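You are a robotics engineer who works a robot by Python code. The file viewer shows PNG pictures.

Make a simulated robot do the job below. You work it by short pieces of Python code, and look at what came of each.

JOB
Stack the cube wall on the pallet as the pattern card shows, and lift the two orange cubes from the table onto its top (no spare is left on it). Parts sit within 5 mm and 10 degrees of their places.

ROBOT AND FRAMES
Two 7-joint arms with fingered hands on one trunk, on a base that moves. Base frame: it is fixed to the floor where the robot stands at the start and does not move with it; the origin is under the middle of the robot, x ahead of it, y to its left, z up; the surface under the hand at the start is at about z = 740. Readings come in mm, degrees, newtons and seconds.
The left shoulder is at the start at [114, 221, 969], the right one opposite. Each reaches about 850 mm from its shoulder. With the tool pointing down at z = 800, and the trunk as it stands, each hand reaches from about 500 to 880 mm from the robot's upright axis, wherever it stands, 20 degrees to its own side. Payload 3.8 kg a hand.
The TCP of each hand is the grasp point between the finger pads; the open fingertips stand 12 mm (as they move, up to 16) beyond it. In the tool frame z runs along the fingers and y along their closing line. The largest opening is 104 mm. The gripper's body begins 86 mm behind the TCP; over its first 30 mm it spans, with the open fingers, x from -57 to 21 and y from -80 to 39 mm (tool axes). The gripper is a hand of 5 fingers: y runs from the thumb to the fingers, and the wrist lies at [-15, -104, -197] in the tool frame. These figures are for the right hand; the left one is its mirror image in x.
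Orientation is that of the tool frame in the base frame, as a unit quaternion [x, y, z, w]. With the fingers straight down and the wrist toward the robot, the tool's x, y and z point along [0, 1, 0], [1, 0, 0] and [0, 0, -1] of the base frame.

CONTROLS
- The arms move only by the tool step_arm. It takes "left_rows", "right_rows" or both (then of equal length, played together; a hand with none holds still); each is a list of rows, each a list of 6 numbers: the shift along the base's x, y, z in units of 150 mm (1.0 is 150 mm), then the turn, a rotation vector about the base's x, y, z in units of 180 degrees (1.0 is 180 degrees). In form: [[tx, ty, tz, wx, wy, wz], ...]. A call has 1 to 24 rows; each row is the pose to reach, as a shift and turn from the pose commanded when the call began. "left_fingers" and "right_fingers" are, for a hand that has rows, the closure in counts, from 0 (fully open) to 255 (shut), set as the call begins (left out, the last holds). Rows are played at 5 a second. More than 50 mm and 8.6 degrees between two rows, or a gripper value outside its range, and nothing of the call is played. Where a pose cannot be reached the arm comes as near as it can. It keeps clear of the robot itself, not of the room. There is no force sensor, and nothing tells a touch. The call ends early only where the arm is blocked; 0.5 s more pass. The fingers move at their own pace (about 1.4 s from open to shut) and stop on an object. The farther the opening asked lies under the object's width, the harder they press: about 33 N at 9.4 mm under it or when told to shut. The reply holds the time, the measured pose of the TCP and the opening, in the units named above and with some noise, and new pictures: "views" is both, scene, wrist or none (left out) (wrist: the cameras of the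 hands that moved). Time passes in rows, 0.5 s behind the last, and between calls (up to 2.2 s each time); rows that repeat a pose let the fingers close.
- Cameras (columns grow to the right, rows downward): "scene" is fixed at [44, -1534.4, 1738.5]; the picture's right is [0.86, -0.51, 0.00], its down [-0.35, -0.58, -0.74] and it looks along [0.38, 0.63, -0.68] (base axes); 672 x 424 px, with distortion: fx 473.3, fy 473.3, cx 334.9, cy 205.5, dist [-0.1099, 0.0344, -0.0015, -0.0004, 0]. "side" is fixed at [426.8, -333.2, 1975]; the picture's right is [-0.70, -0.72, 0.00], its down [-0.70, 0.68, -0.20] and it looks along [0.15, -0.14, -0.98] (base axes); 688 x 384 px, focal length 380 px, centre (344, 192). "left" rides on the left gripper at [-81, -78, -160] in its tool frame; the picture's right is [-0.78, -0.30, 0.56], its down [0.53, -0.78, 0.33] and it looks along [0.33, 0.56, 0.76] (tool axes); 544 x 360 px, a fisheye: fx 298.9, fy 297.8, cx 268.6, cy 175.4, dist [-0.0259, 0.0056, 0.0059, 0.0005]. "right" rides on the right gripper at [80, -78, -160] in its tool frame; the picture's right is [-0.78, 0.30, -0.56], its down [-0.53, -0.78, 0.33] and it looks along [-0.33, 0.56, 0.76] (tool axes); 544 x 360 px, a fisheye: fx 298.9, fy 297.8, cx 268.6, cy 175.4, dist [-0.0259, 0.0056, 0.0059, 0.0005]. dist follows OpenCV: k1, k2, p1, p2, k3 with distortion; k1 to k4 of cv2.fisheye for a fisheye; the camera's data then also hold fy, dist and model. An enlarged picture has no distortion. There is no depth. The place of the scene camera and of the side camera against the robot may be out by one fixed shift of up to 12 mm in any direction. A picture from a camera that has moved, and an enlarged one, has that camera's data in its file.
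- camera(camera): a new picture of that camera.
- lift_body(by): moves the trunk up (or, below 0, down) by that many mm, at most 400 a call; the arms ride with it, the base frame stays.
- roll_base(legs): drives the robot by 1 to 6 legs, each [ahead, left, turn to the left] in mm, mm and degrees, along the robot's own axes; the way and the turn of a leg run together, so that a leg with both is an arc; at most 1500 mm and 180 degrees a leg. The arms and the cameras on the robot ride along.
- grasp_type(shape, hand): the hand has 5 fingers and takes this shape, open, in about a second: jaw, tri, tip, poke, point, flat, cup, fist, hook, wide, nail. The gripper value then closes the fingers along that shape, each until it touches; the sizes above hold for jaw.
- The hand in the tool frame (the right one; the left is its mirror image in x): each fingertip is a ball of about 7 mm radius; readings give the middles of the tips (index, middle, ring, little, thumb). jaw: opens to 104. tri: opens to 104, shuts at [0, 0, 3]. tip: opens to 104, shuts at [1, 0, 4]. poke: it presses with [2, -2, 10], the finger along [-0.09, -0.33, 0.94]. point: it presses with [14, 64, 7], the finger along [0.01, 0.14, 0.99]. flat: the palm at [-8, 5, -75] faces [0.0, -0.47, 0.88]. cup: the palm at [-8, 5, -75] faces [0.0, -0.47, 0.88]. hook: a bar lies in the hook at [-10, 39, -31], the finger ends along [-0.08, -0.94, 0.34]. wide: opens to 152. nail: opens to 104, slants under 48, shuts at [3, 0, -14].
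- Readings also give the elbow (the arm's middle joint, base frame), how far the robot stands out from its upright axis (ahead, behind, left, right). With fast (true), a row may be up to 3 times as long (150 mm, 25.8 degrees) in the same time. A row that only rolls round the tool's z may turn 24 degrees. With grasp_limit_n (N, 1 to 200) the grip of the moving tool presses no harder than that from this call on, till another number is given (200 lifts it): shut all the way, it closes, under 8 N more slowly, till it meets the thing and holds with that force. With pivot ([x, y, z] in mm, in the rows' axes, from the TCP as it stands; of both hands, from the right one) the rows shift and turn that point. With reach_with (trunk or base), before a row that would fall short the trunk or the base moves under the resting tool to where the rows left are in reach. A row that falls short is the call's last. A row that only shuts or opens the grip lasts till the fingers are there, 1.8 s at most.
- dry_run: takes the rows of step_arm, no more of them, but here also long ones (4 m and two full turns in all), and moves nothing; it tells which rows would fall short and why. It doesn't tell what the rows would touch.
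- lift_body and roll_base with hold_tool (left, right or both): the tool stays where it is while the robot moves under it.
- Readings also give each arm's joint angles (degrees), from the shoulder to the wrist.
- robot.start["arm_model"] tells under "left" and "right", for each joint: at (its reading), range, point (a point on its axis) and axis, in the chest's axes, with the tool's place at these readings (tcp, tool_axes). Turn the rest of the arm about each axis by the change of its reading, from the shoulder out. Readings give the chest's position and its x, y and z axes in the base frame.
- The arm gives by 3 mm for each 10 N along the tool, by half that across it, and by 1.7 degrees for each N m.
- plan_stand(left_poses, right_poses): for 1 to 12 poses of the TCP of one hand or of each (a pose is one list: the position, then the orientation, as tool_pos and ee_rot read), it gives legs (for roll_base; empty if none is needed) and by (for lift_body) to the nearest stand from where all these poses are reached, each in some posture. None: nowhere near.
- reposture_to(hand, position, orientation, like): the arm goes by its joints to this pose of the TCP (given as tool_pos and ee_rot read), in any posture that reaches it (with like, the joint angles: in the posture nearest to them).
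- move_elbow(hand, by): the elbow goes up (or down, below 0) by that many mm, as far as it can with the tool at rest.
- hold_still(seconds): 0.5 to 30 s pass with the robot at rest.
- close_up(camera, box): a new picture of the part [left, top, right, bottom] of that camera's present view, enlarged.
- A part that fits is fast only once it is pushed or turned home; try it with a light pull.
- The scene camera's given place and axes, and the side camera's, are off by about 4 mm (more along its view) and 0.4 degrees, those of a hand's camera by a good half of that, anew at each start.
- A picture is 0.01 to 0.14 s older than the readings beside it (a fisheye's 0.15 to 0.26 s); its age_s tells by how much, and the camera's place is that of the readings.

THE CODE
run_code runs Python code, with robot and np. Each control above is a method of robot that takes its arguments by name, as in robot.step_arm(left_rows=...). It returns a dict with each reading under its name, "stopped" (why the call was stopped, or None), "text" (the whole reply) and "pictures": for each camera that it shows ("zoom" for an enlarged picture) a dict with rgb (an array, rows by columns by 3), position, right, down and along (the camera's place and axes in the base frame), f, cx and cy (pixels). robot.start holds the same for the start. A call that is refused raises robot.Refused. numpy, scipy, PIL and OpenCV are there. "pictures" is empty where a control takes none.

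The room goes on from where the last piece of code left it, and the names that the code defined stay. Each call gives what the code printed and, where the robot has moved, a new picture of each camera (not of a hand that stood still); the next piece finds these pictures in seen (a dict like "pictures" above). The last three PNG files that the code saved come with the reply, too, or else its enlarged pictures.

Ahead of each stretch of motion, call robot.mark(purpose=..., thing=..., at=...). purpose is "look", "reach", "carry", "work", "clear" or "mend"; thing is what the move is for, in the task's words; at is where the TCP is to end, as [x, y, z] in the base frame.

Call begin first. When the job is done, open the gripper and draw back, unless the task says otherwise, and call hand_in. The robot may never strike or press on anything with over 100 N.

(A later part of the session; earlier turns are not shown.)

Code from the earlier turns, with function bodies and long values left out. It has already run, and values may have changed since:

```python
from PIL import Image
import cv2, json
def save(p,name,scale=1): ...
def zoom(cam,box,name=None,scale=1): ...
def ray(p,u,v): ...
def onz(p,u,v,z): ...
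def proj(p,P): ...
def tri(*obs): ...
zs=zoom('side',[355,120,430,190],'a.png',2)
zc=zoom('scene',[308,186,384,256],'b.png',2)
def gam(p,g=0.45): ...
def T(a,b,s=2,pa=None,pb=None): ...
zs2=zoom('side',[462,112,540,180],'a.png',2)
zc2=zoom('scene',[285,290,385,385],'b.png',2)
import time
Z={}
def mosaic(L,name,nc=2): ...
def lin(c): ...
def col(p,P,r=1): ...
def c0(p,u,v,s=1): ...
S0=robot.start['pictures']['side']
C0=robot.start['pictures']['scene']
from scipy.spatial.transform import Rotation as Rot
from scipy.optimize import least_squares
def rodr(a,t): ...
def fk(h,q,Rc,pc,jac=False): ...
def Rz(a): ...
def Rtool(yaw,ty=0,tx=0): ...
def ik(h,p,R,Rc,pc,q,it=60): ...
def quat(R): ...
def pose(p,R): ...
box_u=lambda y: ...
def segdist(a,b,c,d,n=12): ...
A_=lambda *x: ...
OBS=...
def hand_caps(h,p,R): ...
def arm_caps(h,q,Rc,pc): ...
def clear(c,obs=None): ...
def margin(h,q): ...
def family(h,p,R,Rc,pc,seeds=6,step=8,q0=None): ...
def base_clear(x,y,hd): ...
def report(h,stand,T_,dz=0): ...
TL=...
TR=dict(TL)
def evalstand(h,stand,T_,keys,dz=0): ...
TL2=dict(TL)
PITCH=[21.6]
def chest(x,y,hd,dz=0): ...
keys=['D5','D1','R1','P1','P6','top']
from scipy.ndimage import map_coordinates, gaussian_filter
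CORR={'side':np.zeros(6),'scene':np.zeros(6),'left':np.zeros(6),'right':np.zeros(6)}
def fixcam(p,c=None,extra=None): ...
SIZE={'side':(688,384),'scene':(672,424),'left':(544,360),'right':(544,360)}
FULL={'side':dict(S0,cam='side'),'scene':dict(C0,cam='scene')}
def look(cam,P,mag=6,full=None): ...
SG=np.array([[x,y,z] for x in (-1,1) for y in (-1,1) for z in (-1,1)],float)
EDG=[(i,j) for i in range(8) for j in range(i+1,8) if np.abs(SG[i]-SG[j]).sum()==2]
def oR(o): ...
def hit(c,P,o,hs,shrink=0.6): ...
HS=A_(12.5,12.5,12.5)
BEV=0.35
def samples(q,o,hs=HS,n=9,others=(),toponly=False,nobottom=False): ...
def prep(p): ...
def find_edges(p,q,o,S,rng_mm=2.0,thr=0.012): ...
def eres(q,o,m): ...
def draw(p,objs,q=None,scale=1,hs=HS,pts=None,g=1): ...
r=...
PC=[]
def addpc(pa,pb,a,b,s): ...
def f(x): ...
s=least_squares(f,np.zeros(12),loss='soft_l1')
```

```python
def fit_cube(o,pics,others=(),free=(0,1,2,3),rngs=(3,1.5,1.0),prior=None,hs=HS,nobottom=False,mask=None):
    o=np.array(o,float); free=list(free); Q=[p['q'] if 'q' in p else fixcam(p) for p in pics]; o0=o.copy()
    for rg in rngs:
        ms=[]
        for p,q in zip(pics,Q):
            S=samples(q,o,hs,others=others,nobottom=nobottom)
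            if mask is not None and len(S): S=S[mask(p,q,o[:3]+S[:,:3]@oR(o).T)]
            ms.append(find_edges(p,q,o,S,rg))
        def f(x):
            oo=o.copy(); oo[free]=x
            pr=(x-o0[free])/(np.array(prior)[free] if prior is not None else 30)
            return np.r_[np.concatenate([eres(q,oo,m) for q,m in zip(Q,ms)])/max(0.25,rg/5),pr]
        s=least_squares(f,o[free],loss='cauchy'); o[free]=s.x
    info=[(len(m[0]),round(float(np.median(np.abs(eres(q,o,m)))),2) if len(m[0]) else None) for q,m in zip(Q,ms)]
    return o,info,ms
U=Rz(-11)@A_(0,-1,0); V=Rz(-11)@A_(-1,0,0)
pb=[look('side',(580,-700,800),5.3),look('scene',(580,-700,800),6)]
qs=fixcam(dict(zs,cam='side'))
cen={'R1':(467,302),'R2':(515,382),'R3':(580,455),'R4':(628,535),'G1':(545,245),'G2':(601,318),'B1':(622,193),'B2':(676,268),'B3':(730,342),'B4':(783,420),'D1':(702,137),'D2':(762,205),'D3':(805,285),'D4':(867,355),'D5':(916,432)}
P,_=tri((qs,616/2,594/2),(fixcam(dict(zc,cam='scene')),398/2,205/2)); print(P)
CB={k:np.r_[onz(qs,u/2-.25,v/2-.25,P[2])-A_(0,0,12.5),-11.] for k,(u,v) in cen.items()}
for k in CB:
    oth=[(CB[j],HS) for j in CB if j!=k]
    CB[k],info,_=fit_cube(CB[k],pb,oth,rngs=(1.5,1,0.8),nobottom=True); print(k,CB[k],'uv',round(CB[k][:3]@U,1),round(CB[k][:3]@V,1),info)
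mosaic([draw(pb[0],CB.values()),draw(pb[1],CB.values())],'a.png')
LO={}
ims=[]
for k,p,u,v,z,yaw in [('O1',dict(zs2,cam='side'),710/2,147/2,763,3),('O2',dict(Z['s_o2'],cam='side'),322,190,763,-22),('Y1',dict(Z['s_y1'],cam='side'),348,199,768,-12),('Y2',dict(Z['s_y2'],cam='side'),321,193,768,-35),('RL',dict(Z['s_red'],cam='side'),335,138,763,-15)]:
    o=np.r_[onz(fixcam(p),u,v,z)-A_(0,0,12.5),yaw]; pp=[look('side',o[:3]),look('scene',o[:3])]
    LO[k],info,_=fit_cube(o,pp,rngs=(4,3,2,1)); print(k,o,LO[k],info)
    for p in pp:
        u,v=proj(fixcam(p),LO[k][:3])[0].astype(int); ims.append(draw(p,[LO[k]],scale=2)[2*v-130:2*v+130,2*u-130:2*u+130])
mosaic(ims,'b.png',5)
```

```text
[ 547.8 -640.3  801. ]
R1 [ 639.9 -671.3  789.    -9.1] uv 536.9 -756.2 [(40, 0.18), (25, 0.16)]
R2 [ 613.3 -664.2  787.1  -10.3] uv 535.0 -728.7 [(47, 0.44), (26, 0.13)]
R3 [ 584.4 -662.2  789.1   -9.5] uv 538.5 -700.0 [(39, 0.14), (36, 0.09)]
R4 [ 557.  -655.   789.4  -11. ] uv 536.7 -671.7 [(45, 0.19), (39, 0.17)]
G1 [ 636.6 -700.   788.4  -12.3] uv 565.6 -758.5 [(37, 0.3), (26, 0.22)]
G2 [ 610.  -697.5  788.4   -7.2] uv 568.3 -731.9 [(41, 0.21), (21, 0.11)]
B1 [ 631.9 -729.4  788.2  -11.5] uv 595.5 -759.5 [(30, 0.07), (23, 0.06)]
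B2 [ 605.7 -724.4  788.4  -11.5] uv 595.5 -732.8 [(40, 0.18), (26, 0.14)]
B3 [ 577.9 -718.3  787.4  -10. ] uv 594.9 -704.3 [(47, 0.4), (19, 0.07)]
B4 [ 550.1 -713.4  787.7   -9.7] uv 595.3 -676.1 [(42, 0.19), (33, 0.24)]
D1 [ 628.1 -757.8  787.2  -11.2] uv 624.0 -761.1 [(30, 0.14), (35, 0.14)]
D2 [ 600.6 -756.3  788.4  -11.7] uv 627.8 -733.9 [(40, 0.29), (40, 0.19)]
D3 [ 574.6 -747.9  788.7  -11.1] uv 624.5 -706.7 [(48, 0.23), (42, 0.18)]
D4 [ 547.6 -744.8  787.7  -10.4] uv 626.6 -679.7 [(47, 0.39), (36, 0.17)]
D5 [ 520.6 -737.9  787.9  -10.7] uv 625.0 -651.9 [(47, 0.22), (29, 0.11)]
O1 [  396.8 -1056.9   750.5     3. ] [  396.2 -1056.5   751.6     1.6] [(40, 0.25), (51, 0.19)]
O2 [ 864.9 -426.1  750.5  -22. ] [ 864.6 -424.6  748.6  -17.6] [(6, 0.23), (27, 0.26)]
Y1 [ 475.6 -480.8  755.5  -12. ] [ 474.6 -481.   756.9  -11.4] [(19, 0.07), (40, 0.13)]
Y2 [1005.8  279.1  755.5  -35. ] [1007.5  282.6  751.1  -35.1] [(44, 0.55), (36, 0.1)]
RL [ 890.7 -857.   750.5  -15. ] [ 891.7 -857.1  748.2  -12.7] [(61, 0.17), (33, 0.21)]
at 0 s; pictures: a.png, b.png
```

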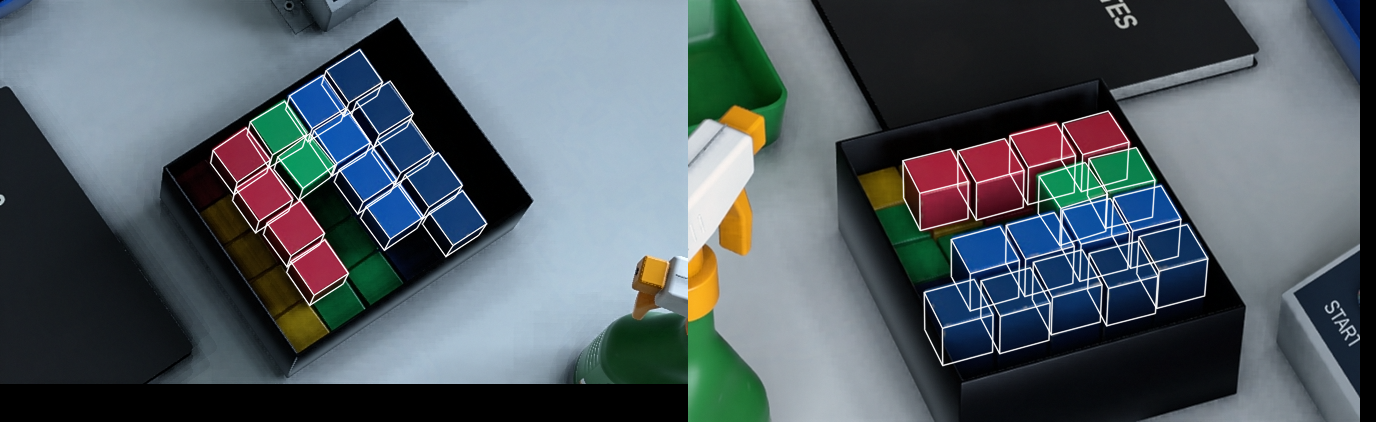

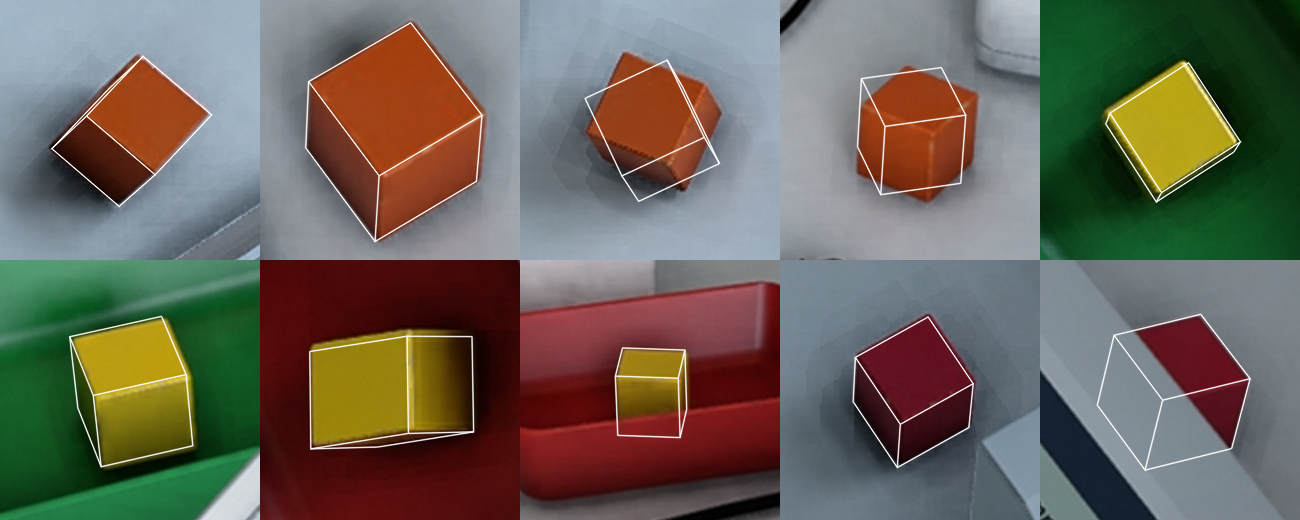

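```python
def fit_size(o,pics):
    o=np.array(o,float); Q=[fixcam(p) for p in pics]; h=12.7
    for rg in (3,2,1.5,1.2):
        hs=A_(h,h,h); ms=[find_edges(p,q,o,samples(q,o,hs),rg) for p,q in zip(pics,Q)]
        def f(x):
            r=[]
            for q,m in zip(Q,ms):
                S=m[0].copy(); S[:,:3]*=x[4]/h; r.append(eres(q,x[:4],(S,)+m[1:]))
            return np.concatenate(r)/0.4
        s=least_squares(f,np.r_[o,h],loss='soft_l1'); o=s.x[:4]; h=s.x[4]
    return o,2*h,np.median(np.abs(s.fun))*.4
LO['O2'][3]=25
for k in ['O1','O2','Y1','Y2']:
    pp=[look('side',LO[k][:3]),look('scene',LO[k][:3])]; o,sz,e=fit_size(LO[k],pp); LO[k]=o; print(k,o,round(sz,2),round(e,2))
TL['Y1b']=((474,-481,762),Rtool(-101)); TL['O2']=((864,-424,757),Rtool(25)); TL['O2b']=((864,-424,757),Rtool(-65)); TL['B0']=((655,-733,808),Rtool(-101))
keys=['D5','B0','P1','P6','top','Y1','Y1b','O2','O2b']
print(keys)
for dz in (0,80):
  for stand in [(-80,-640,-40),(-70,-600,-45),(-50,-560,-48),(-60,-580,-38),(-40,-540,-42)]:
    print(dz,stand,base_clear(*stand),evalstand('left',stand,TL,keys,dz))
pp=[look('side',(342,-988,750),6),look('scene',(342,-988,750),4.5)]
save(pp[0],'a.png',2); save(pp[1],'b.png',2)
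```

```text
O1 [  396.7 -1056.5   751.2     1.7] 25.85 0.22
O2 [ 865.9 -426.4  748.5   22.8] 25.87 0.31
Y1 [ 475.8 -480.3  755.4  -11.7] 26.87 0.14
Y2 [1009.5  283.5  748.4  -35.4] 27.38 0.26
['D5', 'B0', 'P1', 'P6', 'top', 'Y1', 'Y1b', 'O2', 'O2b']
0 (-80, -640, -40) (49, 151, 113) [(37, 52), (39, 152), (21, 33), (20, 74), (21, 117), (-1, 0), (22, 190), (18, 172), (-1, 0)]
0 (-70, -600, -45) (47, 166, 111) [(34, 52), (41, 152), (24, 32), (16, 88), (20, 111), (-1, 0), (22, 128), (39, 224), (-1, 0)]
0 (-50, -560, -48) (50, 198, 101) [(31, 52), (44, 152), (28, 20), (12, 77), (20, 133), (-1, 0), (11, 190), (51, 248), (-1, 0)]
0 (-60, -580, -38) (73, 203, 105) [(38, 52), (43, 152), (32, 25), (1, 80), (24, 121), (-1, 0), (23, 190), (41, 259), (-1, 0)]
0 (-40, -540, -42) (77, 232, 93) [(35, 52), (46, 152), (31, 23), (1, 51), (22, 117), (-1, 0), (16, 190), (49, 283), (-1, 0)]
80 (-80, -640, -40) (49, 151, 113) [(38, 52), (43, 152), (24, 31), (21, 78), (26, 144), (2, 147), (27, 190), (-1, 0), (-1, 0)]
80 (-70, -600, -45) (47, 166, 111) [(35, 52), (47, 152), (25, 31), (21, 74), (27, 144), (-1, 0), (21, 190), (33, 199), (-1, 0)]
80 (-50, -560, -48) (50, 198, 101) [(32, 52), (49, 152), (26, 31), (14, 86), (28, 144), (-1, 0), (21, 130), (50, 252), (-1, 0)]
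80 (-60, -580, -38) (73, 203, 105) [(39, 52), (48, 152), (27, 33), (2, 85), (25, 144), (-1, 0), (25, 190), (36, 261), (-1, 0)]
80 (-40, -540, -42) (77, 232, 93) [(36, 52), (49, 152), (28, 32), (1, 59), (22, 141), (-1, 0), (18, 190), (52, 291), (-1, 0)]
at 0 s; pictures: a.png, b.png
```

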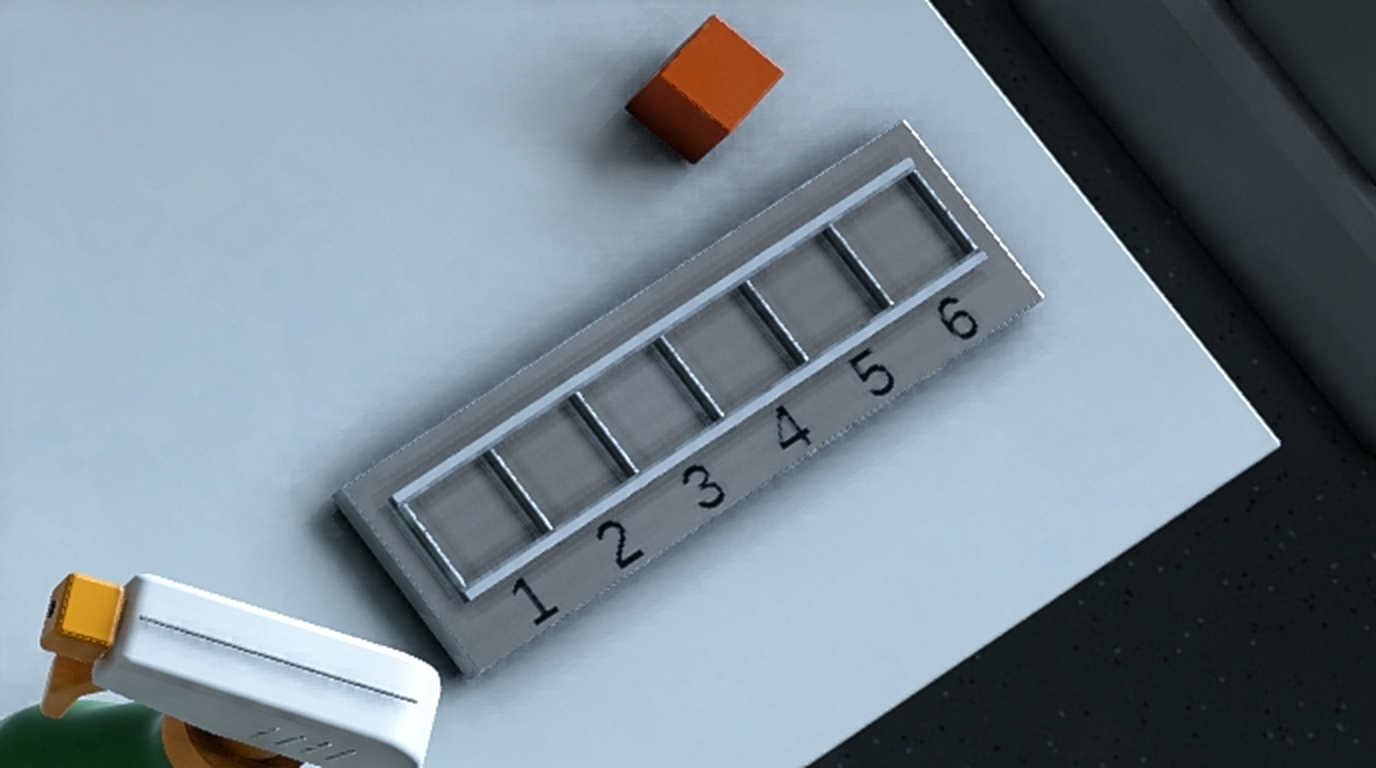

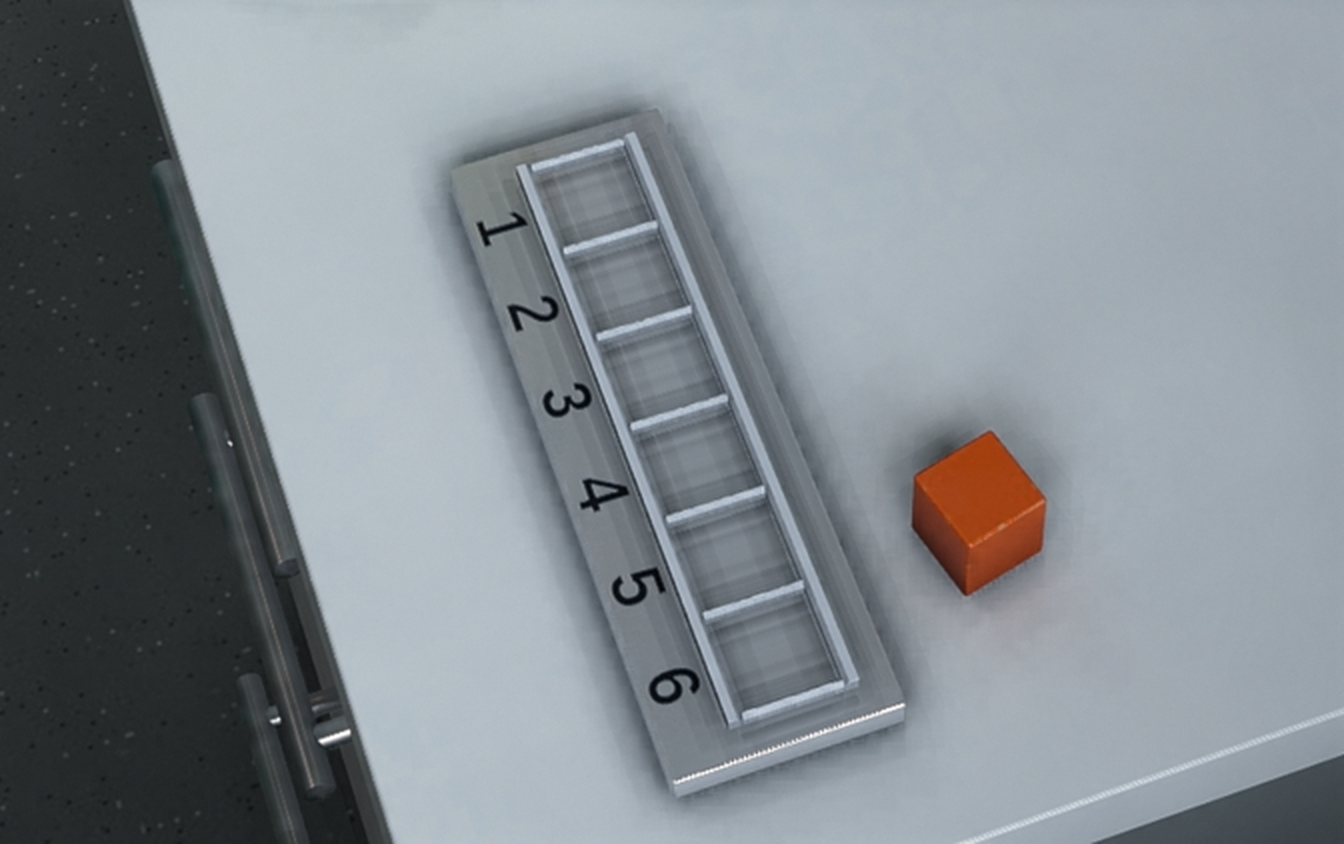

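```python
BEV=0.0
def prep(p):
    if 'g' not in p:
        sg=0.8 if p['cam'] in('side','scene') else 1.2
        p['g']=gaussian_filter((p['rgb'].astype(np.float32)/255+0.02)**0.8,(sg,sg,0))
    return p['g']
HC=[]  # hand-camera records for calibration
for h in ('left','right'):
    FULL[h]=dict(robot.start['pictures'][h],cam=h)
HC.append(dict(tag='start',pics=[look('right',(475,-480,760),6),look('right',(865,-426,750),6),look('right',(557,-655,790),6),look('left',(865,-426,750),6)]))
FIX0={k:[look('side',LO[k][:3]),look('scene',LO[k][:3])] for k in LO}; FIX0['box']=pb; FIX0['pal']=pp
robot.mark(purpose='reach',thing='dark blue cube in the box',at=[520,-738,793])
r=robot.grasp_type(shape='tip',hand='left'); print(r['left_fingertips'],r['left_finger_gap'])
r=robot.roll_base(legs=[[0,-165,-45]]); print(r['text'])
```

```text
[[-0.8, 57.9, 3.0], [9.7, -3.6, -42.6], [24.8, -8.2, -52.5], [37.8, -7.8, -55.1], [1.2, -57.9, 1.6]] 103.1
clock: 3.5
left_tool_pos: [219.1, -558.8, 1061.5]
left_ee_rot: [0.921, 0.389, 0.0, -0.001]
left_finger_gap: 103.9
left_shape: tip
left_fingertips: [[-0.9, 58.9, 2.6], [9.1, -3.7, -47.0], [24.9, -7.0, -54.6], [36.6, -8.7, -61.4], [0.4, -59.6, 1.9]]
left_joint angles: [133.9, 1.2, -61.9, 84.7, 71.0, -115.2, 75.5]
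left_elbow: [348.5, -270.6, 1094.4]
right_tool_pos: [-134.5, -740.8, 1000.1]
right_ee_rot: [0.922, 0.388, 0.0, 0.0]
right_finger_gap: 103.4
right_shape: jaw
right_fingertips: [[5.8, 58.5, 3.6], [-11.4, 58.7, 3.8], [-28.5, 58.7, 1.4], [-43.1, 57.4, -19.2], [0.4, -59.0, 1.2]]
right_joint angles: [82.8, 136.4, -37.5, 116.0, 127.3, -70.0, -5.7]
right_elbow: [-399.9, -427.5, 1087.7]
trunk travel left (down, up): [-75.0, 381.0]
robot x, y, heading: [-64.6, -155.1, -44.3]
stands out: [555.0, 360.0, 330.0, 537.0]
chest position: [-5.8, -201.9, 983.5]
chest axes: [[0.6647, -0.6497, -0.3688], [0.6989, 0.7153, -0.0005], [0.2641, -0.2574, 0.9295]]
at 3 s; pictures: scene, right, left, side, 090_zoom.png, 091_zoom.png, 092_zoom.png
```

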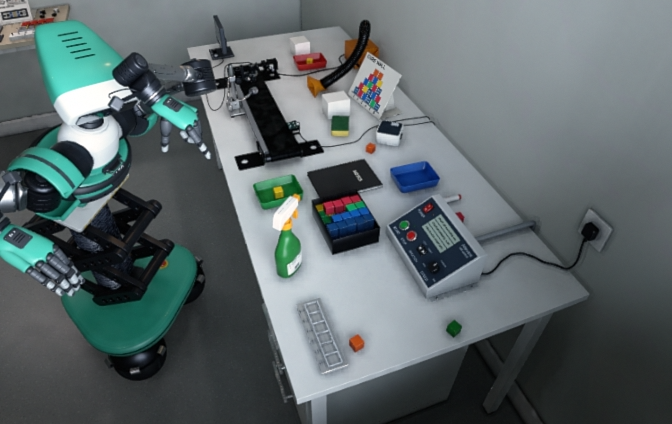

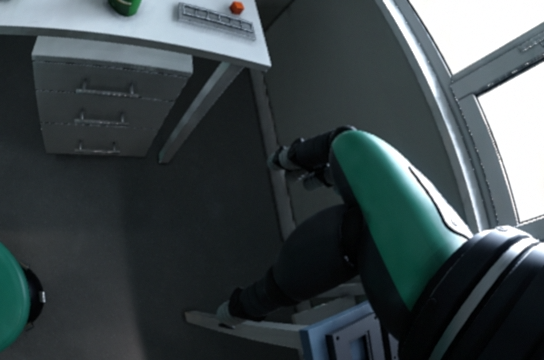

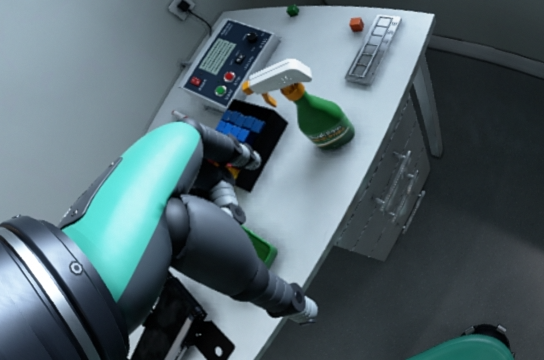

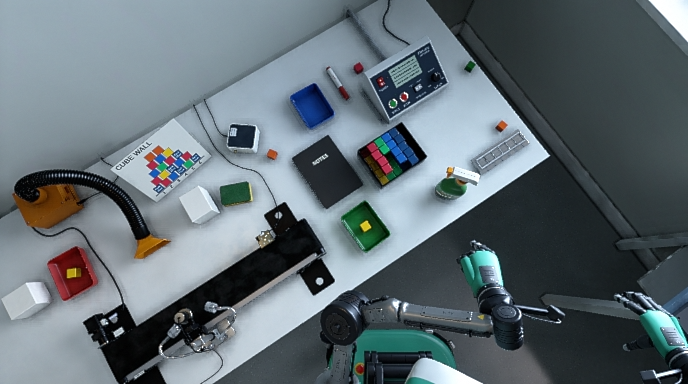

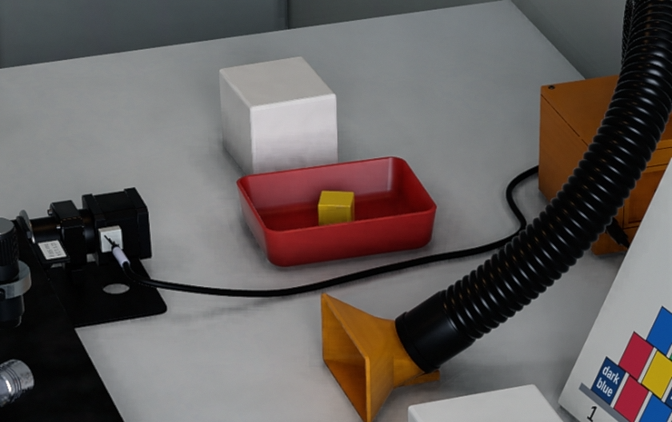

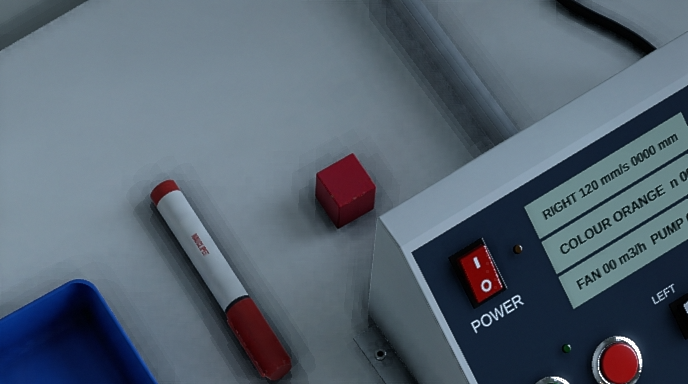

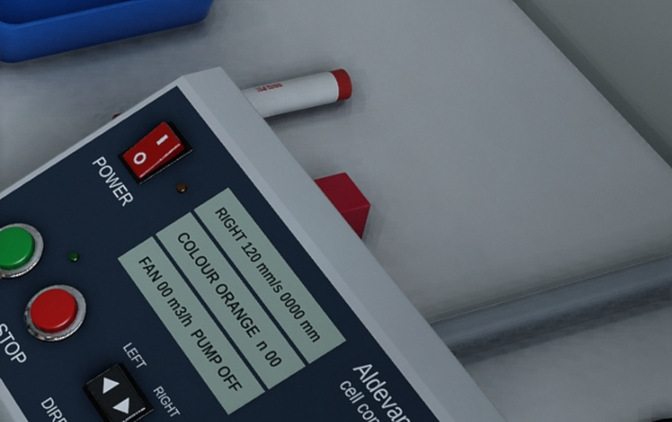

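```python
def upd():
    for h in ('left','right'):
        FULL[h]=dict(robot.camera(camera=h)['pictures'][h],cam=h)
upd()
HC.append(dict(tag='arc',r=r,pics=[look('left',(396,-1056,750),6),look('left',(342,-988,750),3.5),look('left',(580,-740,790),5),look('right',(396,-1056,750),6)]))
z1=zoom('right',[280,270,430,360]); z2=zoom('side',[440,225,560,360])
mosaic([gam(z1,0.7),z2,draw(HC[-1]['pics'][0],[LO['O1']]),draw(HC[-1]['pics'][2],CB.values())],'a.png')
print(FULL['left']['position'],r['left_tool_pos'],FULL['left']['position']-Rot.from_quat(r['left_ee_rot']).as_matrix()@A_(-81,-78,-160))
```

```text
[ 107.4 -562.8 1221.4] [219.1, -558.8, 1061.5] [ 219.7 -558.8 1061.3]
at 3 s; pictures: a.png
```

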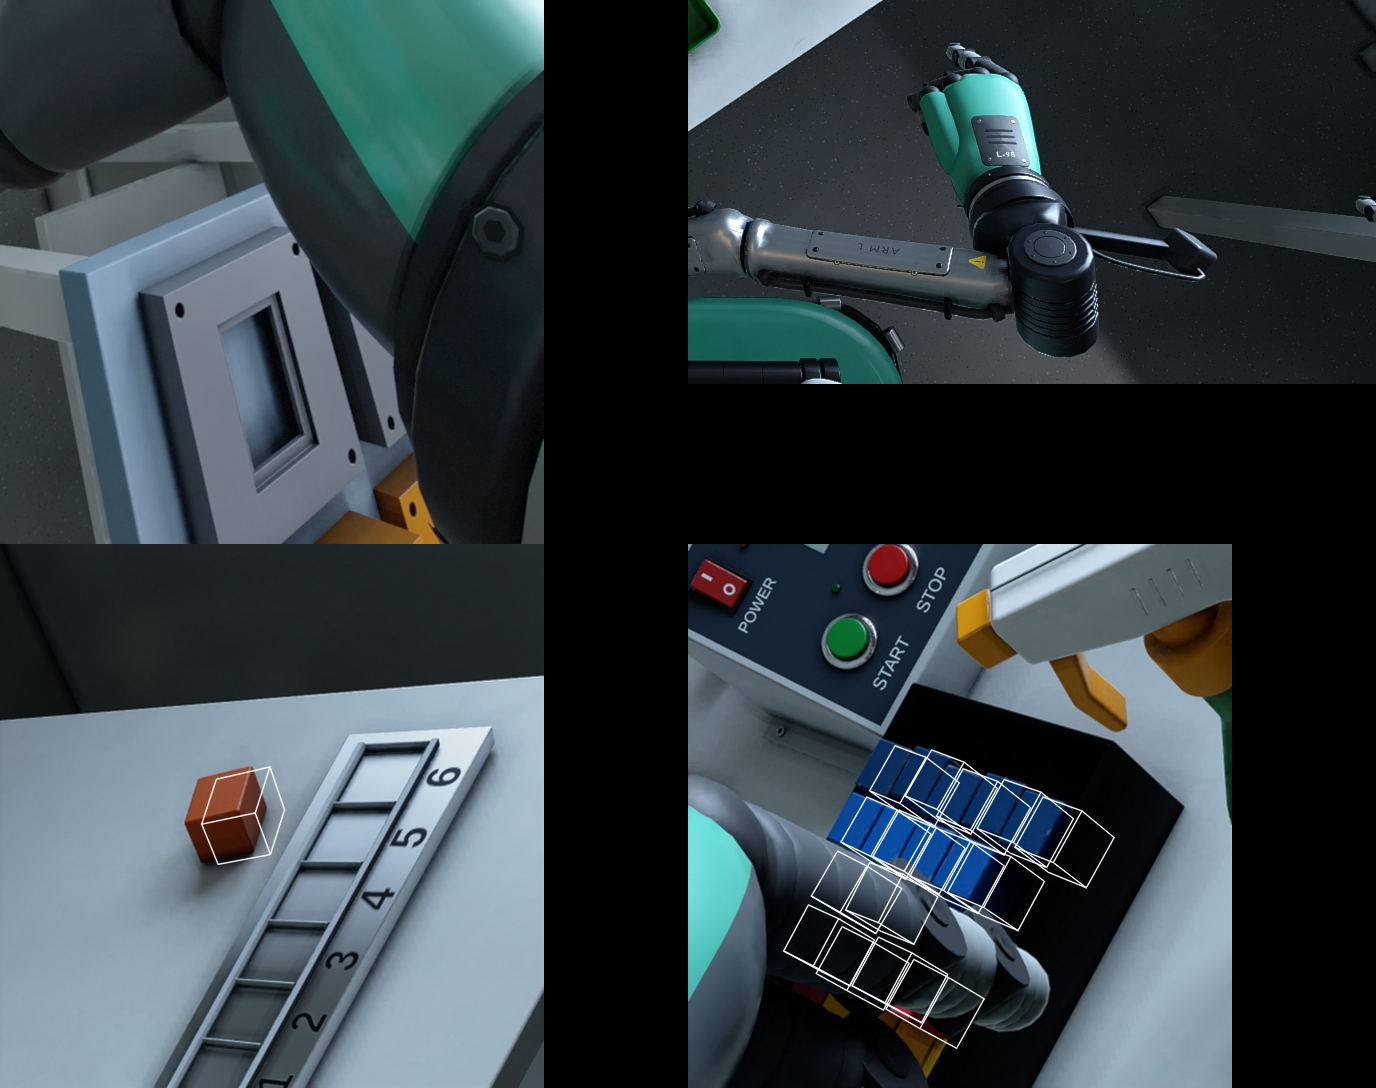

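```python
r=robot.roll_base(legs=[[307,-320,0]]); 
def brief(r,h='left'):
    print('stop',r['stopped'],'t',r['clock'],'tcp',r[h+'_tool_pos'],'gap',r[h+'_finger_gap'],'q',r[h+'_joint angles'],'elb',r[h+'_elbow'],'base',r['robot x, y, heading'],'chest',r['chest position'])
brief(r); upd()
HC.append(dict(tag='stand',r=r,pics=[look('left',(396,-1056,750),6),look('left',(625,-1147,750),6),look('right',(396,-1056,750),6)]))
mosaic([draw(p,[LO['O1']]) for p in HC[-1]['pics']],'a.png',3)
```

```text
stop None t 6.7 tcp [213.0, -1000.8, 1062.9] gap 103.9 q [133.9, 1.2, -61.9, 84.7, 71.0, -115.2, 75.5] elb [350.5, -715.6, 1093.3] base [-62.0, -587.9, -44.9] chest [-8.7, -642.7, 984.3]
at 7 s; pictures: scene, right, left, side, a.png
```

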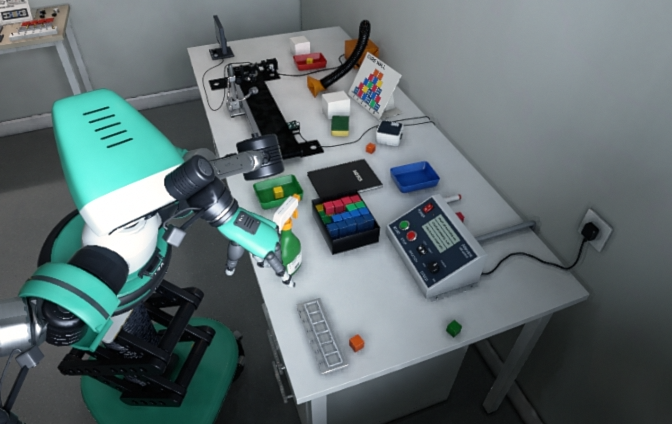

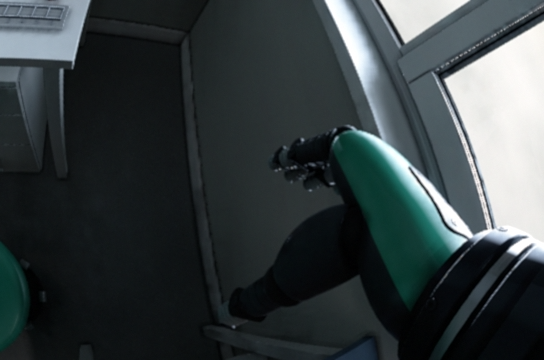

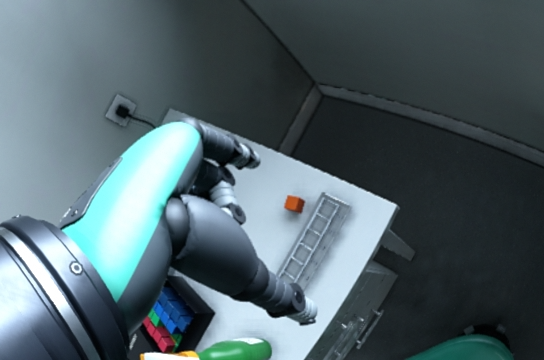

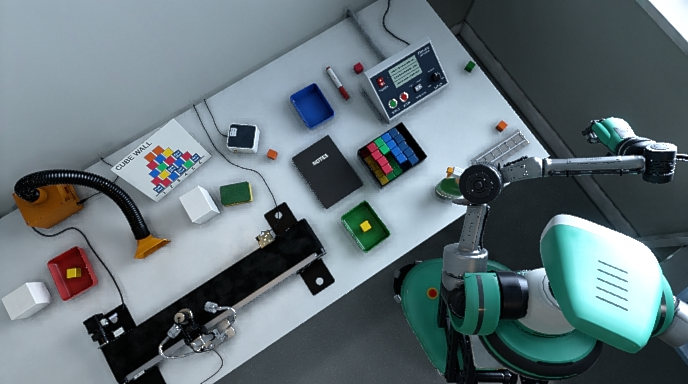

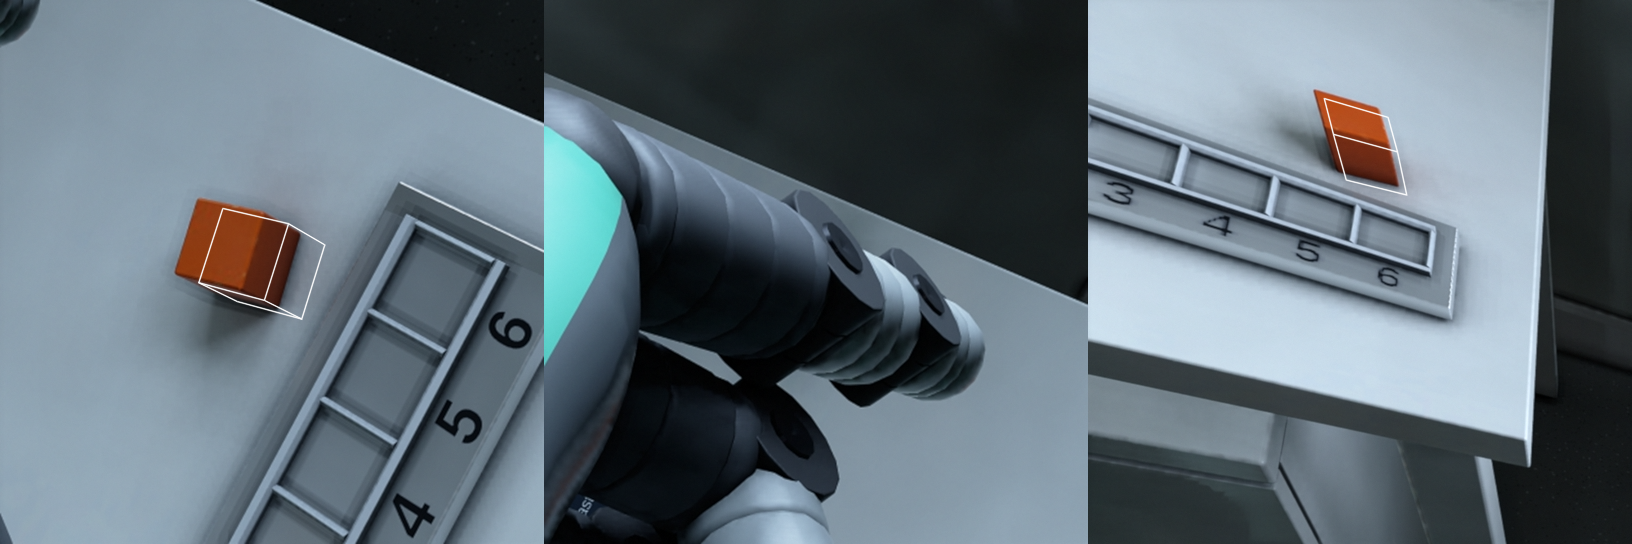

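```python
def coarse(p,q,objs,rng_mm=14,others=()):
    g=prep(p); gx=np.gradient(g,axis=1); gy=np.gradient(g,axis=0); UV=[];NR=[]
    for o in objs:
        S=samples(q,o,others=[(x,HS) for x in objs if x is not o]+list(others),nobottom=len(objs)>1); R=oR(o); P=o[:3]+S[:,:3]@R.T
        uv=proj(q,P); tg=proj(q,P+S[:,3:6]@R.T)-uv; tg/=np.linalg.norm(tg,axis=1)[:,None]; UV.append(uv); NR.append(np.stack([-tg[:,1],tg[:,0]],1))
    UV=np.concatenate(UV);NR=np.concatenate(NR); ppm=q['f']/np.linalg.norm(objs[0][:3]-q['position']); L=int(rng_mm*ppm); best=(-1,0,0); stp=max(1,int(ppm/2))
    H,W=g.shape[:2]
    for du in range(-L,L+1,stp):
        for dv in range(-L,L+1,stp):
            u=np.clip(np.round(UV[:,0]+du).astype(int),0,W-1); v=np.clip(np.round(UV[:,1]+dv).astype(int),0,H-1)
            d=gx[v,u]*NR[:,:1]+gy[v,u]*NR[:,1:]; sc=np.sqrt(np.linalg.norm(d,axis=1)).mean()
            if sc>best[0]: best=(sc,du,dv)
    q2=dict(q); q2['cx']=q['cx']+best[1]; q2['cy']=q['cy']+best[2]; return q2,A_(best[1],best[2])/ppm
LO['GS']=A_(627,-1149,750,25)
pg=[look('side',LO['GS'][:3]),look('scene',LO['GS'][:3])]
best=min((fit_cube(A_(627,-1149,750,y),pg,rngs=(5,3,2,1)) for y in (0,12,25,40)),key=lambda x:sum(i[1] for i in x[1])); print(best[:2]); LO['GS']=best[0]; FIX0['GS']=pg
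OBJ={**{k:v.copy() for k,v in LO.items()},**{k:v.copy() for k,v in CB.items()}}
BOXK=list(CB)
SHOTS=[]  # (pic, names, shot id)
for k in LO:
    for p in FIX0[k]: SHOTS.append(dict(p=p,n=[k],id=None))
for p in pb: SHOTS.append(dict(p=p,n=BOXK,id=None))
SHOTS+=[dict(p=HC[0]['pics'][0],n=['Y1'],id='r0'),dict(p=HC[0]['pics'][1],n=['O2'],id='r0'),dict(p=HC[0]['pics'][3],n=['O2'],id='l0'),
 dict(p=HC[1]['pics'][0],n=['O1'],id='l1'),dict(p=HC[1]['pics'][2],n=['D1','D2','D3','D4','D5'],id='l1'),dict(p=HC[1]['pics'][3],n=['O1'],id='r1'),
 dict(p=HC[2]['pics'][0],n=['O1'],id='l2'),dict(p=HC[2]['pics'][2],n=['O1'],id='r2')]
EXTRA={}
def shotcam(s): return fixcam(s['p'],extra=EXTRA.get(s['id']))
def measure(s,rg,q=None):
    q=q or shotcam(s); s['m']={}
    for k in s['n']:
        oth=[(OBJ[j],HS) for j in BOXK if j!=k and j not in s.get('gone',())] if k in BOXK else []
        hs=HSO.get(k,HS)
        s['m'][k]=find_edges(s['p'],q,OBJ[k],samples(q,OBJ[k],hs,n=6,others=oth,nobottom=(k in BOXK or k[0]=='Y')),rg)
HSO={}
for s in SHOTS:
    q=shotcam(s)
    if s['id']: q,sh=coarse(s['p'],q,[OBJ[k] for k in s['n']]); print(s['id'],s['n'],sh)
    measure(s,1.5,q)
TABLE=['O1','O2','RL','GS']
def BA(verbose=True,fixed_prior=[6,6,7,.3,.3,.3],hand_prior=[1.5,1.5,2,.2,.2,.2],shot_prior=[.6,.6,.6,.08,.08,.08],more=None):
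    cams=['side','scene','left','right']; ids=sorted({s['id'] for s in SHOTS if s['id']}); ks=list(OBJ)
    x0=np.concatenate([CORR[c] for c in cams]+[EXTRA.get(i,np.zeros(6)) for i in ids]+[OBJ[k] for k in ks])
    def un(x):
        C={c:x[6*i:6*i+6] for i,c in enumerate(cams)}; E={c:x[24+6*i:30+6*i] for i,c in enumerate(ids)}; b=24+6*len(ids)
        return C,E,{k:x[b+4*i:b+4*i+4] for i,k in enumerate(ks)}
    rob=lambda r:np.sign(r)*np.sqrt(np.log1p(r*r))
    def f(x,det=False):
        C,E,O=un(x); out=[]
        for s in SHOTS:
            q=fixcam(s['p'],C[s['p']['cam']],E.get(s['id'])); rr=[eres(q,O[k],m) for k,m in s['m'].items()]
            if det: out.append(np.concatenate(rr))
            else: out+= [rob(r/0.3)*(0.5 if k[0]!='Y' else 0.25) for r,k in zip(rr,s['m'])]
        if det: return out
        out+=[C[c]/A_(*(fixed_prior if c in('side','scene') else hand_prior)) for c in cams]+[E[i]/A_(*shot_prior) for i in ids]
        zt=A_(*[O[k][2] for k in TABLE]); zb=A_(*[O[k][2] for k in BOXK]); out+=[(zt-zt.mean())/0.15,(zb-zb.mean())/0.15]
        if more: out+=more(C,E,O)
        return np.concatenate(out)
    s=least_squares(f,x0,x_scale='jac',max_nfev=25); C,E,O=un(s.x); CORR.update(C); EXTRA.update(E); OBJ.update(O)
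    if verbose:
        for c in cams: print(c,np.round(CORR[c],2).tolist())
        print({i:np.round(E[i],2).tolist() for i in ids})
        print([(sh['id'] or sh['p']['cam'],len(r),round(float(np.median(np.abs(r))),2)) for sh,r in zip(SHOTS,f(s.x,True))])
t=time.time(); BA(False)
for s in SHOTS: measure(s,1.2)
BA(); print(time.time()-t)
for k in OBJ: print(k,OBJ[k])
mosaic([cv2.resize(draw(s['p'],[OBJ[k] for k in s['n']],shotcam(s)),(340,340)) for s in SHOTS if s['id']],'a.png',4)
```

```text
(array([  623.5, -1148.3,   746.6,    12.5]), [(17, 0.17), (27, 0.22)])
r0 ['Y1'] [2.5 0.5]
r0 ['O2'] [3.6 3.6]
l0 ['O2'] [ -1.4 -13.5]
l1 ['O1'] [-9.5 -1.1]
l1 ['D1', 'D2', 'D3', 'D4', 'D5'] [-7.9 -3.5]
r1 ['O1'] [-2.6  1. ]
l2 ['O1'] [-7.8 -3.2]
r2 ['O1'] [-4.  -6.9]
side [0.5, 2.94, 8.16, 0.11, 0.15, -0.08]
scene [-0.98, -0.61, 12.46, 0.12, 0.44, -0.16]
left [0.73, 1.86, -1.32, -0.11, 0.12, 0.1]
right [0.72, -0.21, -1.79, 0.3, 0.1, -0.09]
{'l0': [-0.31, -0.17, -0.17, -0.01, 0.06, -0.05], 'l1': [0.15, -0.33, 0.25, -0.09, -0.05, -0.0], 'l2': [-0.02, 0.49, -0.15, 0.07, 0.02, 0.05], 'r0': [0.01, -0.28, 0.1, -0.03, -0.02, -0.03], 'r1': [0.23, 0.22, 0.17, 0.0, -0.06, 0.06], 'r2': [-0.07, -0.0, -0.07, 0.0, 0.02, -0.0]}
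[('side', 29, 0.13), ('scene', 44, 0.11), ('side', 48, 0.1), ('scene', 46, 0.08), ('side', 18, 0.15), ('scene', 31, 0.23), ('side', 30, 0.37), ('scene', 29, 0.31), ('side', 48, 0.08), ('scene', 24, 0.1), ('side', 25, 0.1), ('scene', 47, 0.14), ('side', 480, 0.22), ('scene', 414, 0.22), ('r0', 28, 0.05), ('r0', 44, 0.07), ('l0', 49, 0.06), ('l1', 41, 0.17), ('l1', 129, 0.12), ('r1', 42, 0.1), ('l2', 35, 0.2), ('r2', 14, 0.07)]
97.15178918838501
O1 [  399.9 -1052.7   755.6     2.9]
O2 [ 863.2 -429.2  755.6   23.9]
Y1 [ 477.4 -482.3  760.4  -11.3]
Y2 [1001.4  267.5  760.3  -35.3]
RL [ 888.9 -855.5  755.5  -12.9]
GS [  622.3 -1141.1   755.5     8.8]
R1 [ 640.6 -671.6  794.    -8.8]
R2 [ 613.8 -664.2  794.   -10.1]
R3 [ 585.8 -662.3  794.    -9.9]
R4 [ 558.8 -655.3  794.   -10.6]
G1 [ 637.2 -700.1  793.9  -13.1]
G2 [ 609.8 -695.7  794.    -7.6]
B1 [ 632.7 -727.7  793.9  -11.5]
B2 [ 605.7 -722.2  793.9  -11.6]
B3 [ 578.7 -717.8  794.   -10.1]
B4 [ 551.4 -712.7  794.   -10.4]
D1 [ 628.7 -756.8  794.   -11.9]
D2 [ 601.6 -754.1  794.   -10.5]
D3 [ 575.9 -745.8  793.9  -10.9]
D4 [ 548.8 -743.5  794.    -9. ]
D5 [ 522.6 -736.8  794.    -9.9]
at 7 s; pictures: a.png
```

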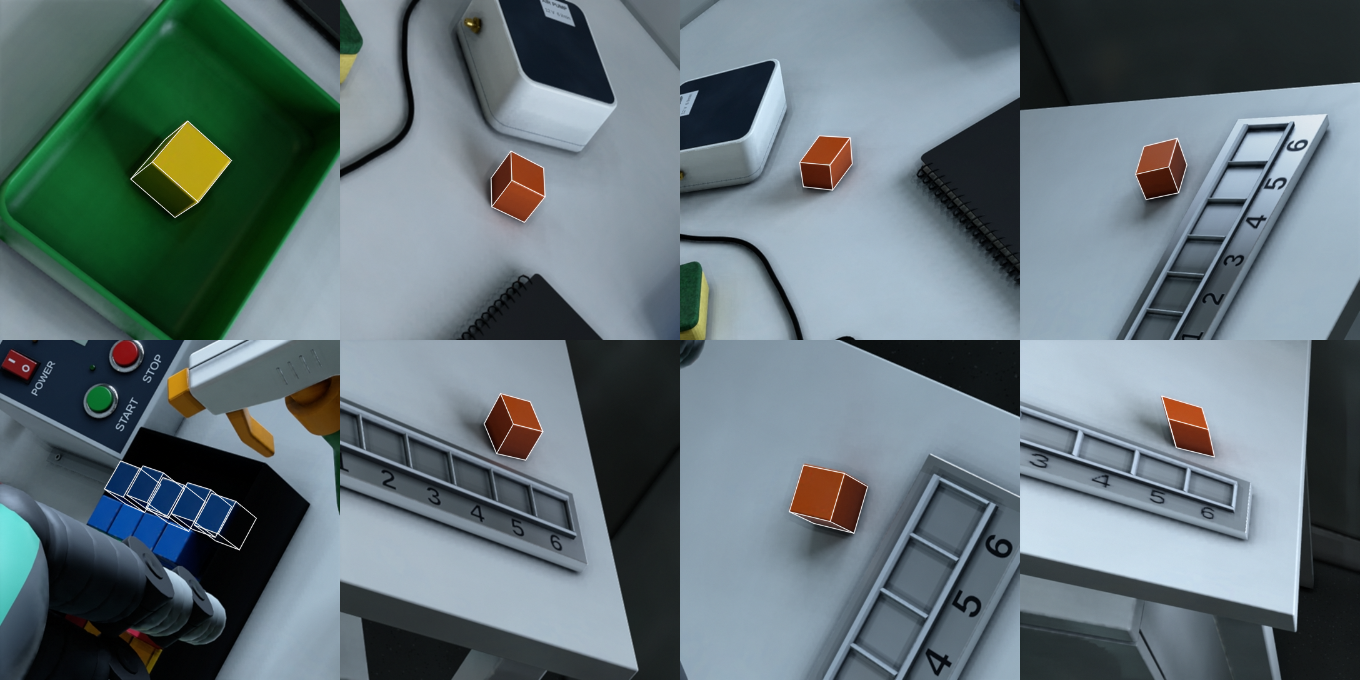

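```python
from scipy.spatial.transform import Slerp
LAST=r
CMD={'p':A_(213.4,-1000.9,1061.7),'R':Rtool(-44.9)}
print(Rot.from_quat(r['left_ee_rot']).as_matrix().round(3).tolist(), FULL['left']['position']-CMD['R']@A_(-81,-78,-160))
print(robot.dry_run(left_rows=[[0]*6])['text'])
def cur_chest(r=None):
    r=r or LAST; Rc=np.array(r['chest axes']).T; U_,_,Vt=np.linalg.svd(Rc); return U_@Vt,np.array(r['chest position'])
def path(wps,vmax=45,wmax=8.0,vend=8,vstart=14,acc=14,blend=30,start=None):
    """wps: list of (p,R[,blend]); returns list of (p,R), one per row"""
    st=start or (CMD['p'],CMD['R']); Ps=[np.array(st[0],float)]+[np.array(w[0],float) for w in wps]; Rs=[st[1]]+[w[1] for w in wps]
    bl=[0]+[w[2] if len(w)>2 else blend for w in wps]
    rv=[Rot.from_matrix(R@Rs[0].T).as_rotvec() for R in Rs]; k=vmax/np.radians(wmax)
    X=[np.r_[p,v*k] for p,v in zip(Ps,rv)]; pts=[X[0]]
    for i in range(1,len(X)-1):
        a,b,c=X[i-1],X[i],X[i+1]; la,lb=np.linalg.norm(b-a),np.linalg.norm(c-b)
        if la<1e-6 or lb<1e-6: continue
        da=min(bl[i],la*(0.5 if i>1 else 0.9)); db=min(bl[i],lb*(0.5 if i<len(X)-2 else 0.9)); a2=b+(a-b)*da/la; c2=b+(c-b)*db/lb
        for t in np.linspace(0,1,12): pts.append((1-t)**2*a2+2*t*(1-t)*b+t*t*c2)
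    pts.append(X[-1]); pts=np.array(pts); d=np.diff(pts,axis=0)
    s=np.r_[0,np.cumsum(np.maximum(np.linalg.norm(d[:,:3],axis=1),np.linalg.norm(d[:,3:],axis=1))+1e-9)]; L=s[-1]
    n=1
    while True:
        v=np.minimum(np.minimum(vstart+acc*np.arange(n),vend+acc*np.arange(n)[::-1]),vmax).astype(float)
        if v.sum()>=L: break
        n+=1
    ss=np.cumsum(v*L/v.sum()); Y=np.stack([np.interp(ss,s,pts[:,j]) for j in range(6)],1)
    return [(y[:3],Rot.from_rotvec(y[3:]/k).as_matrix()@Rs[0]) for y in Y]
def torows(poses): return [[float(x) for x in np.r_[(p-CMD['p'])/150,Rot.from_matrix(R@CMD['R'].T).as_rotvec()/np.pi]] for p,R in poses]
for k in OBS: OBS[k]=(OBS[k][0]+A_(2,0,4),OBS[k][1]+A_(2,0,4),OBS[k][2])
def sim(poses,q=None,show=True):
    q=np.array(q if q is not None else LAST['left_joint angles']); Rc,pc=cur_chest(); worst=(1e9,); wm=(1e9,)
    for i,(p,R) in enumerate(poses):
        q,n=ik('left',p,R,Rc,pc,q); c,P=arm_caps('left',q,Rc,pc); cl=clear(c); worst=min(worst,cl+(i,)); wm=min(wm,margin('left',q)+(i,))
        if n>1: print('row',i,'short',n)
    if show: print('sim rows',len(poses),'end q',q.round(),'elb',P[3].round(),'clr %.0f %s %s row %d'%worst,'margin %.0f j%d row %d'%wm)
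    return q
LOG=[]
def cnt(gap): return int(np.clip(round(255*(1-gap/104)),0,255))
def play(poses,gap=None,force=None,**kw):
    global LAST
    for i in range(0,len(poses),24):
        ch=poses[i:i+24]; a=dict(left_rows=torows(ch),**kw)
        if gap is not None: a['left_fingers']=cnt(gap)
        if force is not None: a['grasp_limit_n']=force
        r=robot.step_arm(**a); LAST=r
        if r['stopped']:
            print('STOPPED',r['stopped'],r['text']); raise RuntimeError('stopped')
        CMD['p'],CMD['R']=ch[-1][0].copy(),ch[-1][1].copy()
    e=A_(*r['left_tool_pos'])-CMD['p']; er=np.degrees(Rot.from_matrix(Rot.from_quat(r['left_ee_rot']).as_matrix()@CMD['R'].T).as_rotvec())
    Rc,pc=cur_chest(); cl=clear(arm_caps('left',np.array(r['left_joint angles']),Rc,pc)[0])
    LOG.append(dict(cmd=CMD['p'].copy(),R=CMD['R'].copy(),e=e,er=er,r={k:v for k,v in r.items() if k!='pictures'}))
    print('t',r['clock'],'cmd',CMD['p'],'err',e,er,'gap',r['left_finger_gap'],'q',np.round(r['left_joint angles']).astype(int),'chz',r['chest position'][2],'clr %.0f %s'%cl[:2])
    if np.linalg.norm(e)>4 or 'short' in r['text']: print(r['text']); raise RuntimeError('short')
    return r
YB=-100.3
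ps=path([((440,-830,1010),Rtool(-80),90),((523,-737,940),Rtool(YB),50),((523,-737,850),Rtool(YB))])
sim(ps); print(robot.dry_run(left_rows=torows(ps))['text'])
Image.new('RGB',(8,8)).save('a.png')
```

```text
[[0.707, 0.707, -0.001], [0.707, -0.707, 0.002], [0.001, -0.002, -1.0]] [  213.6 -1001.2  1062.6]
every row is in reach
left fingertips at the last pose, as now bent (base frame): [[254.0, -1044.0, 1060.0], [217.0, -993.0, 1109.0], [226.0, -979.0, 1117.0], [233.0, -971.0, 1123.0], [171.0, -960.0, 1060.0]]
sim rows 15 end q [ 73.  81. -35. 109. 109. -75. -30.] elb [ 420. -353.  950.] clr 46 elb head row 2 margin 0 j5 row 0
every row is in reach
left fingertips at the last pose, as now bent (base frame): [[512.0, -795.0, 848.0], [532.0, -736.0, 897.0], [549.0, -736.0, 905.0], [560.0, -737.0, 911.0], [534.0, -679.0, 848.0]]
at 7 s; pictures: scene, side, a.png
```

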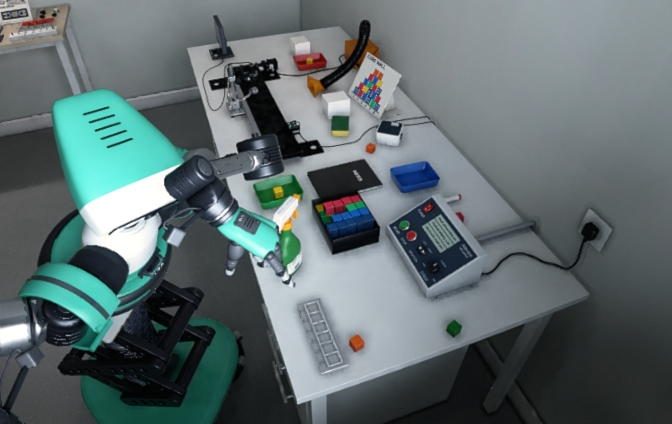

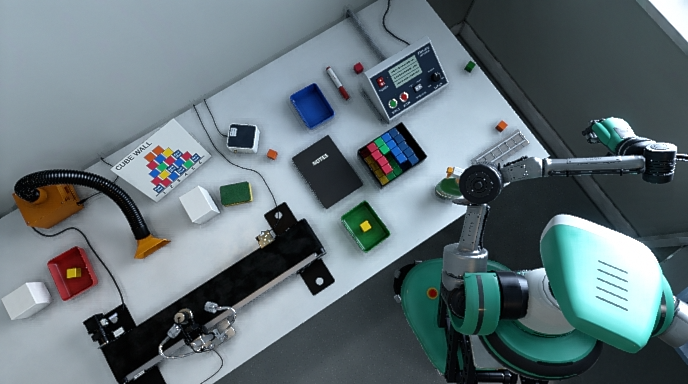

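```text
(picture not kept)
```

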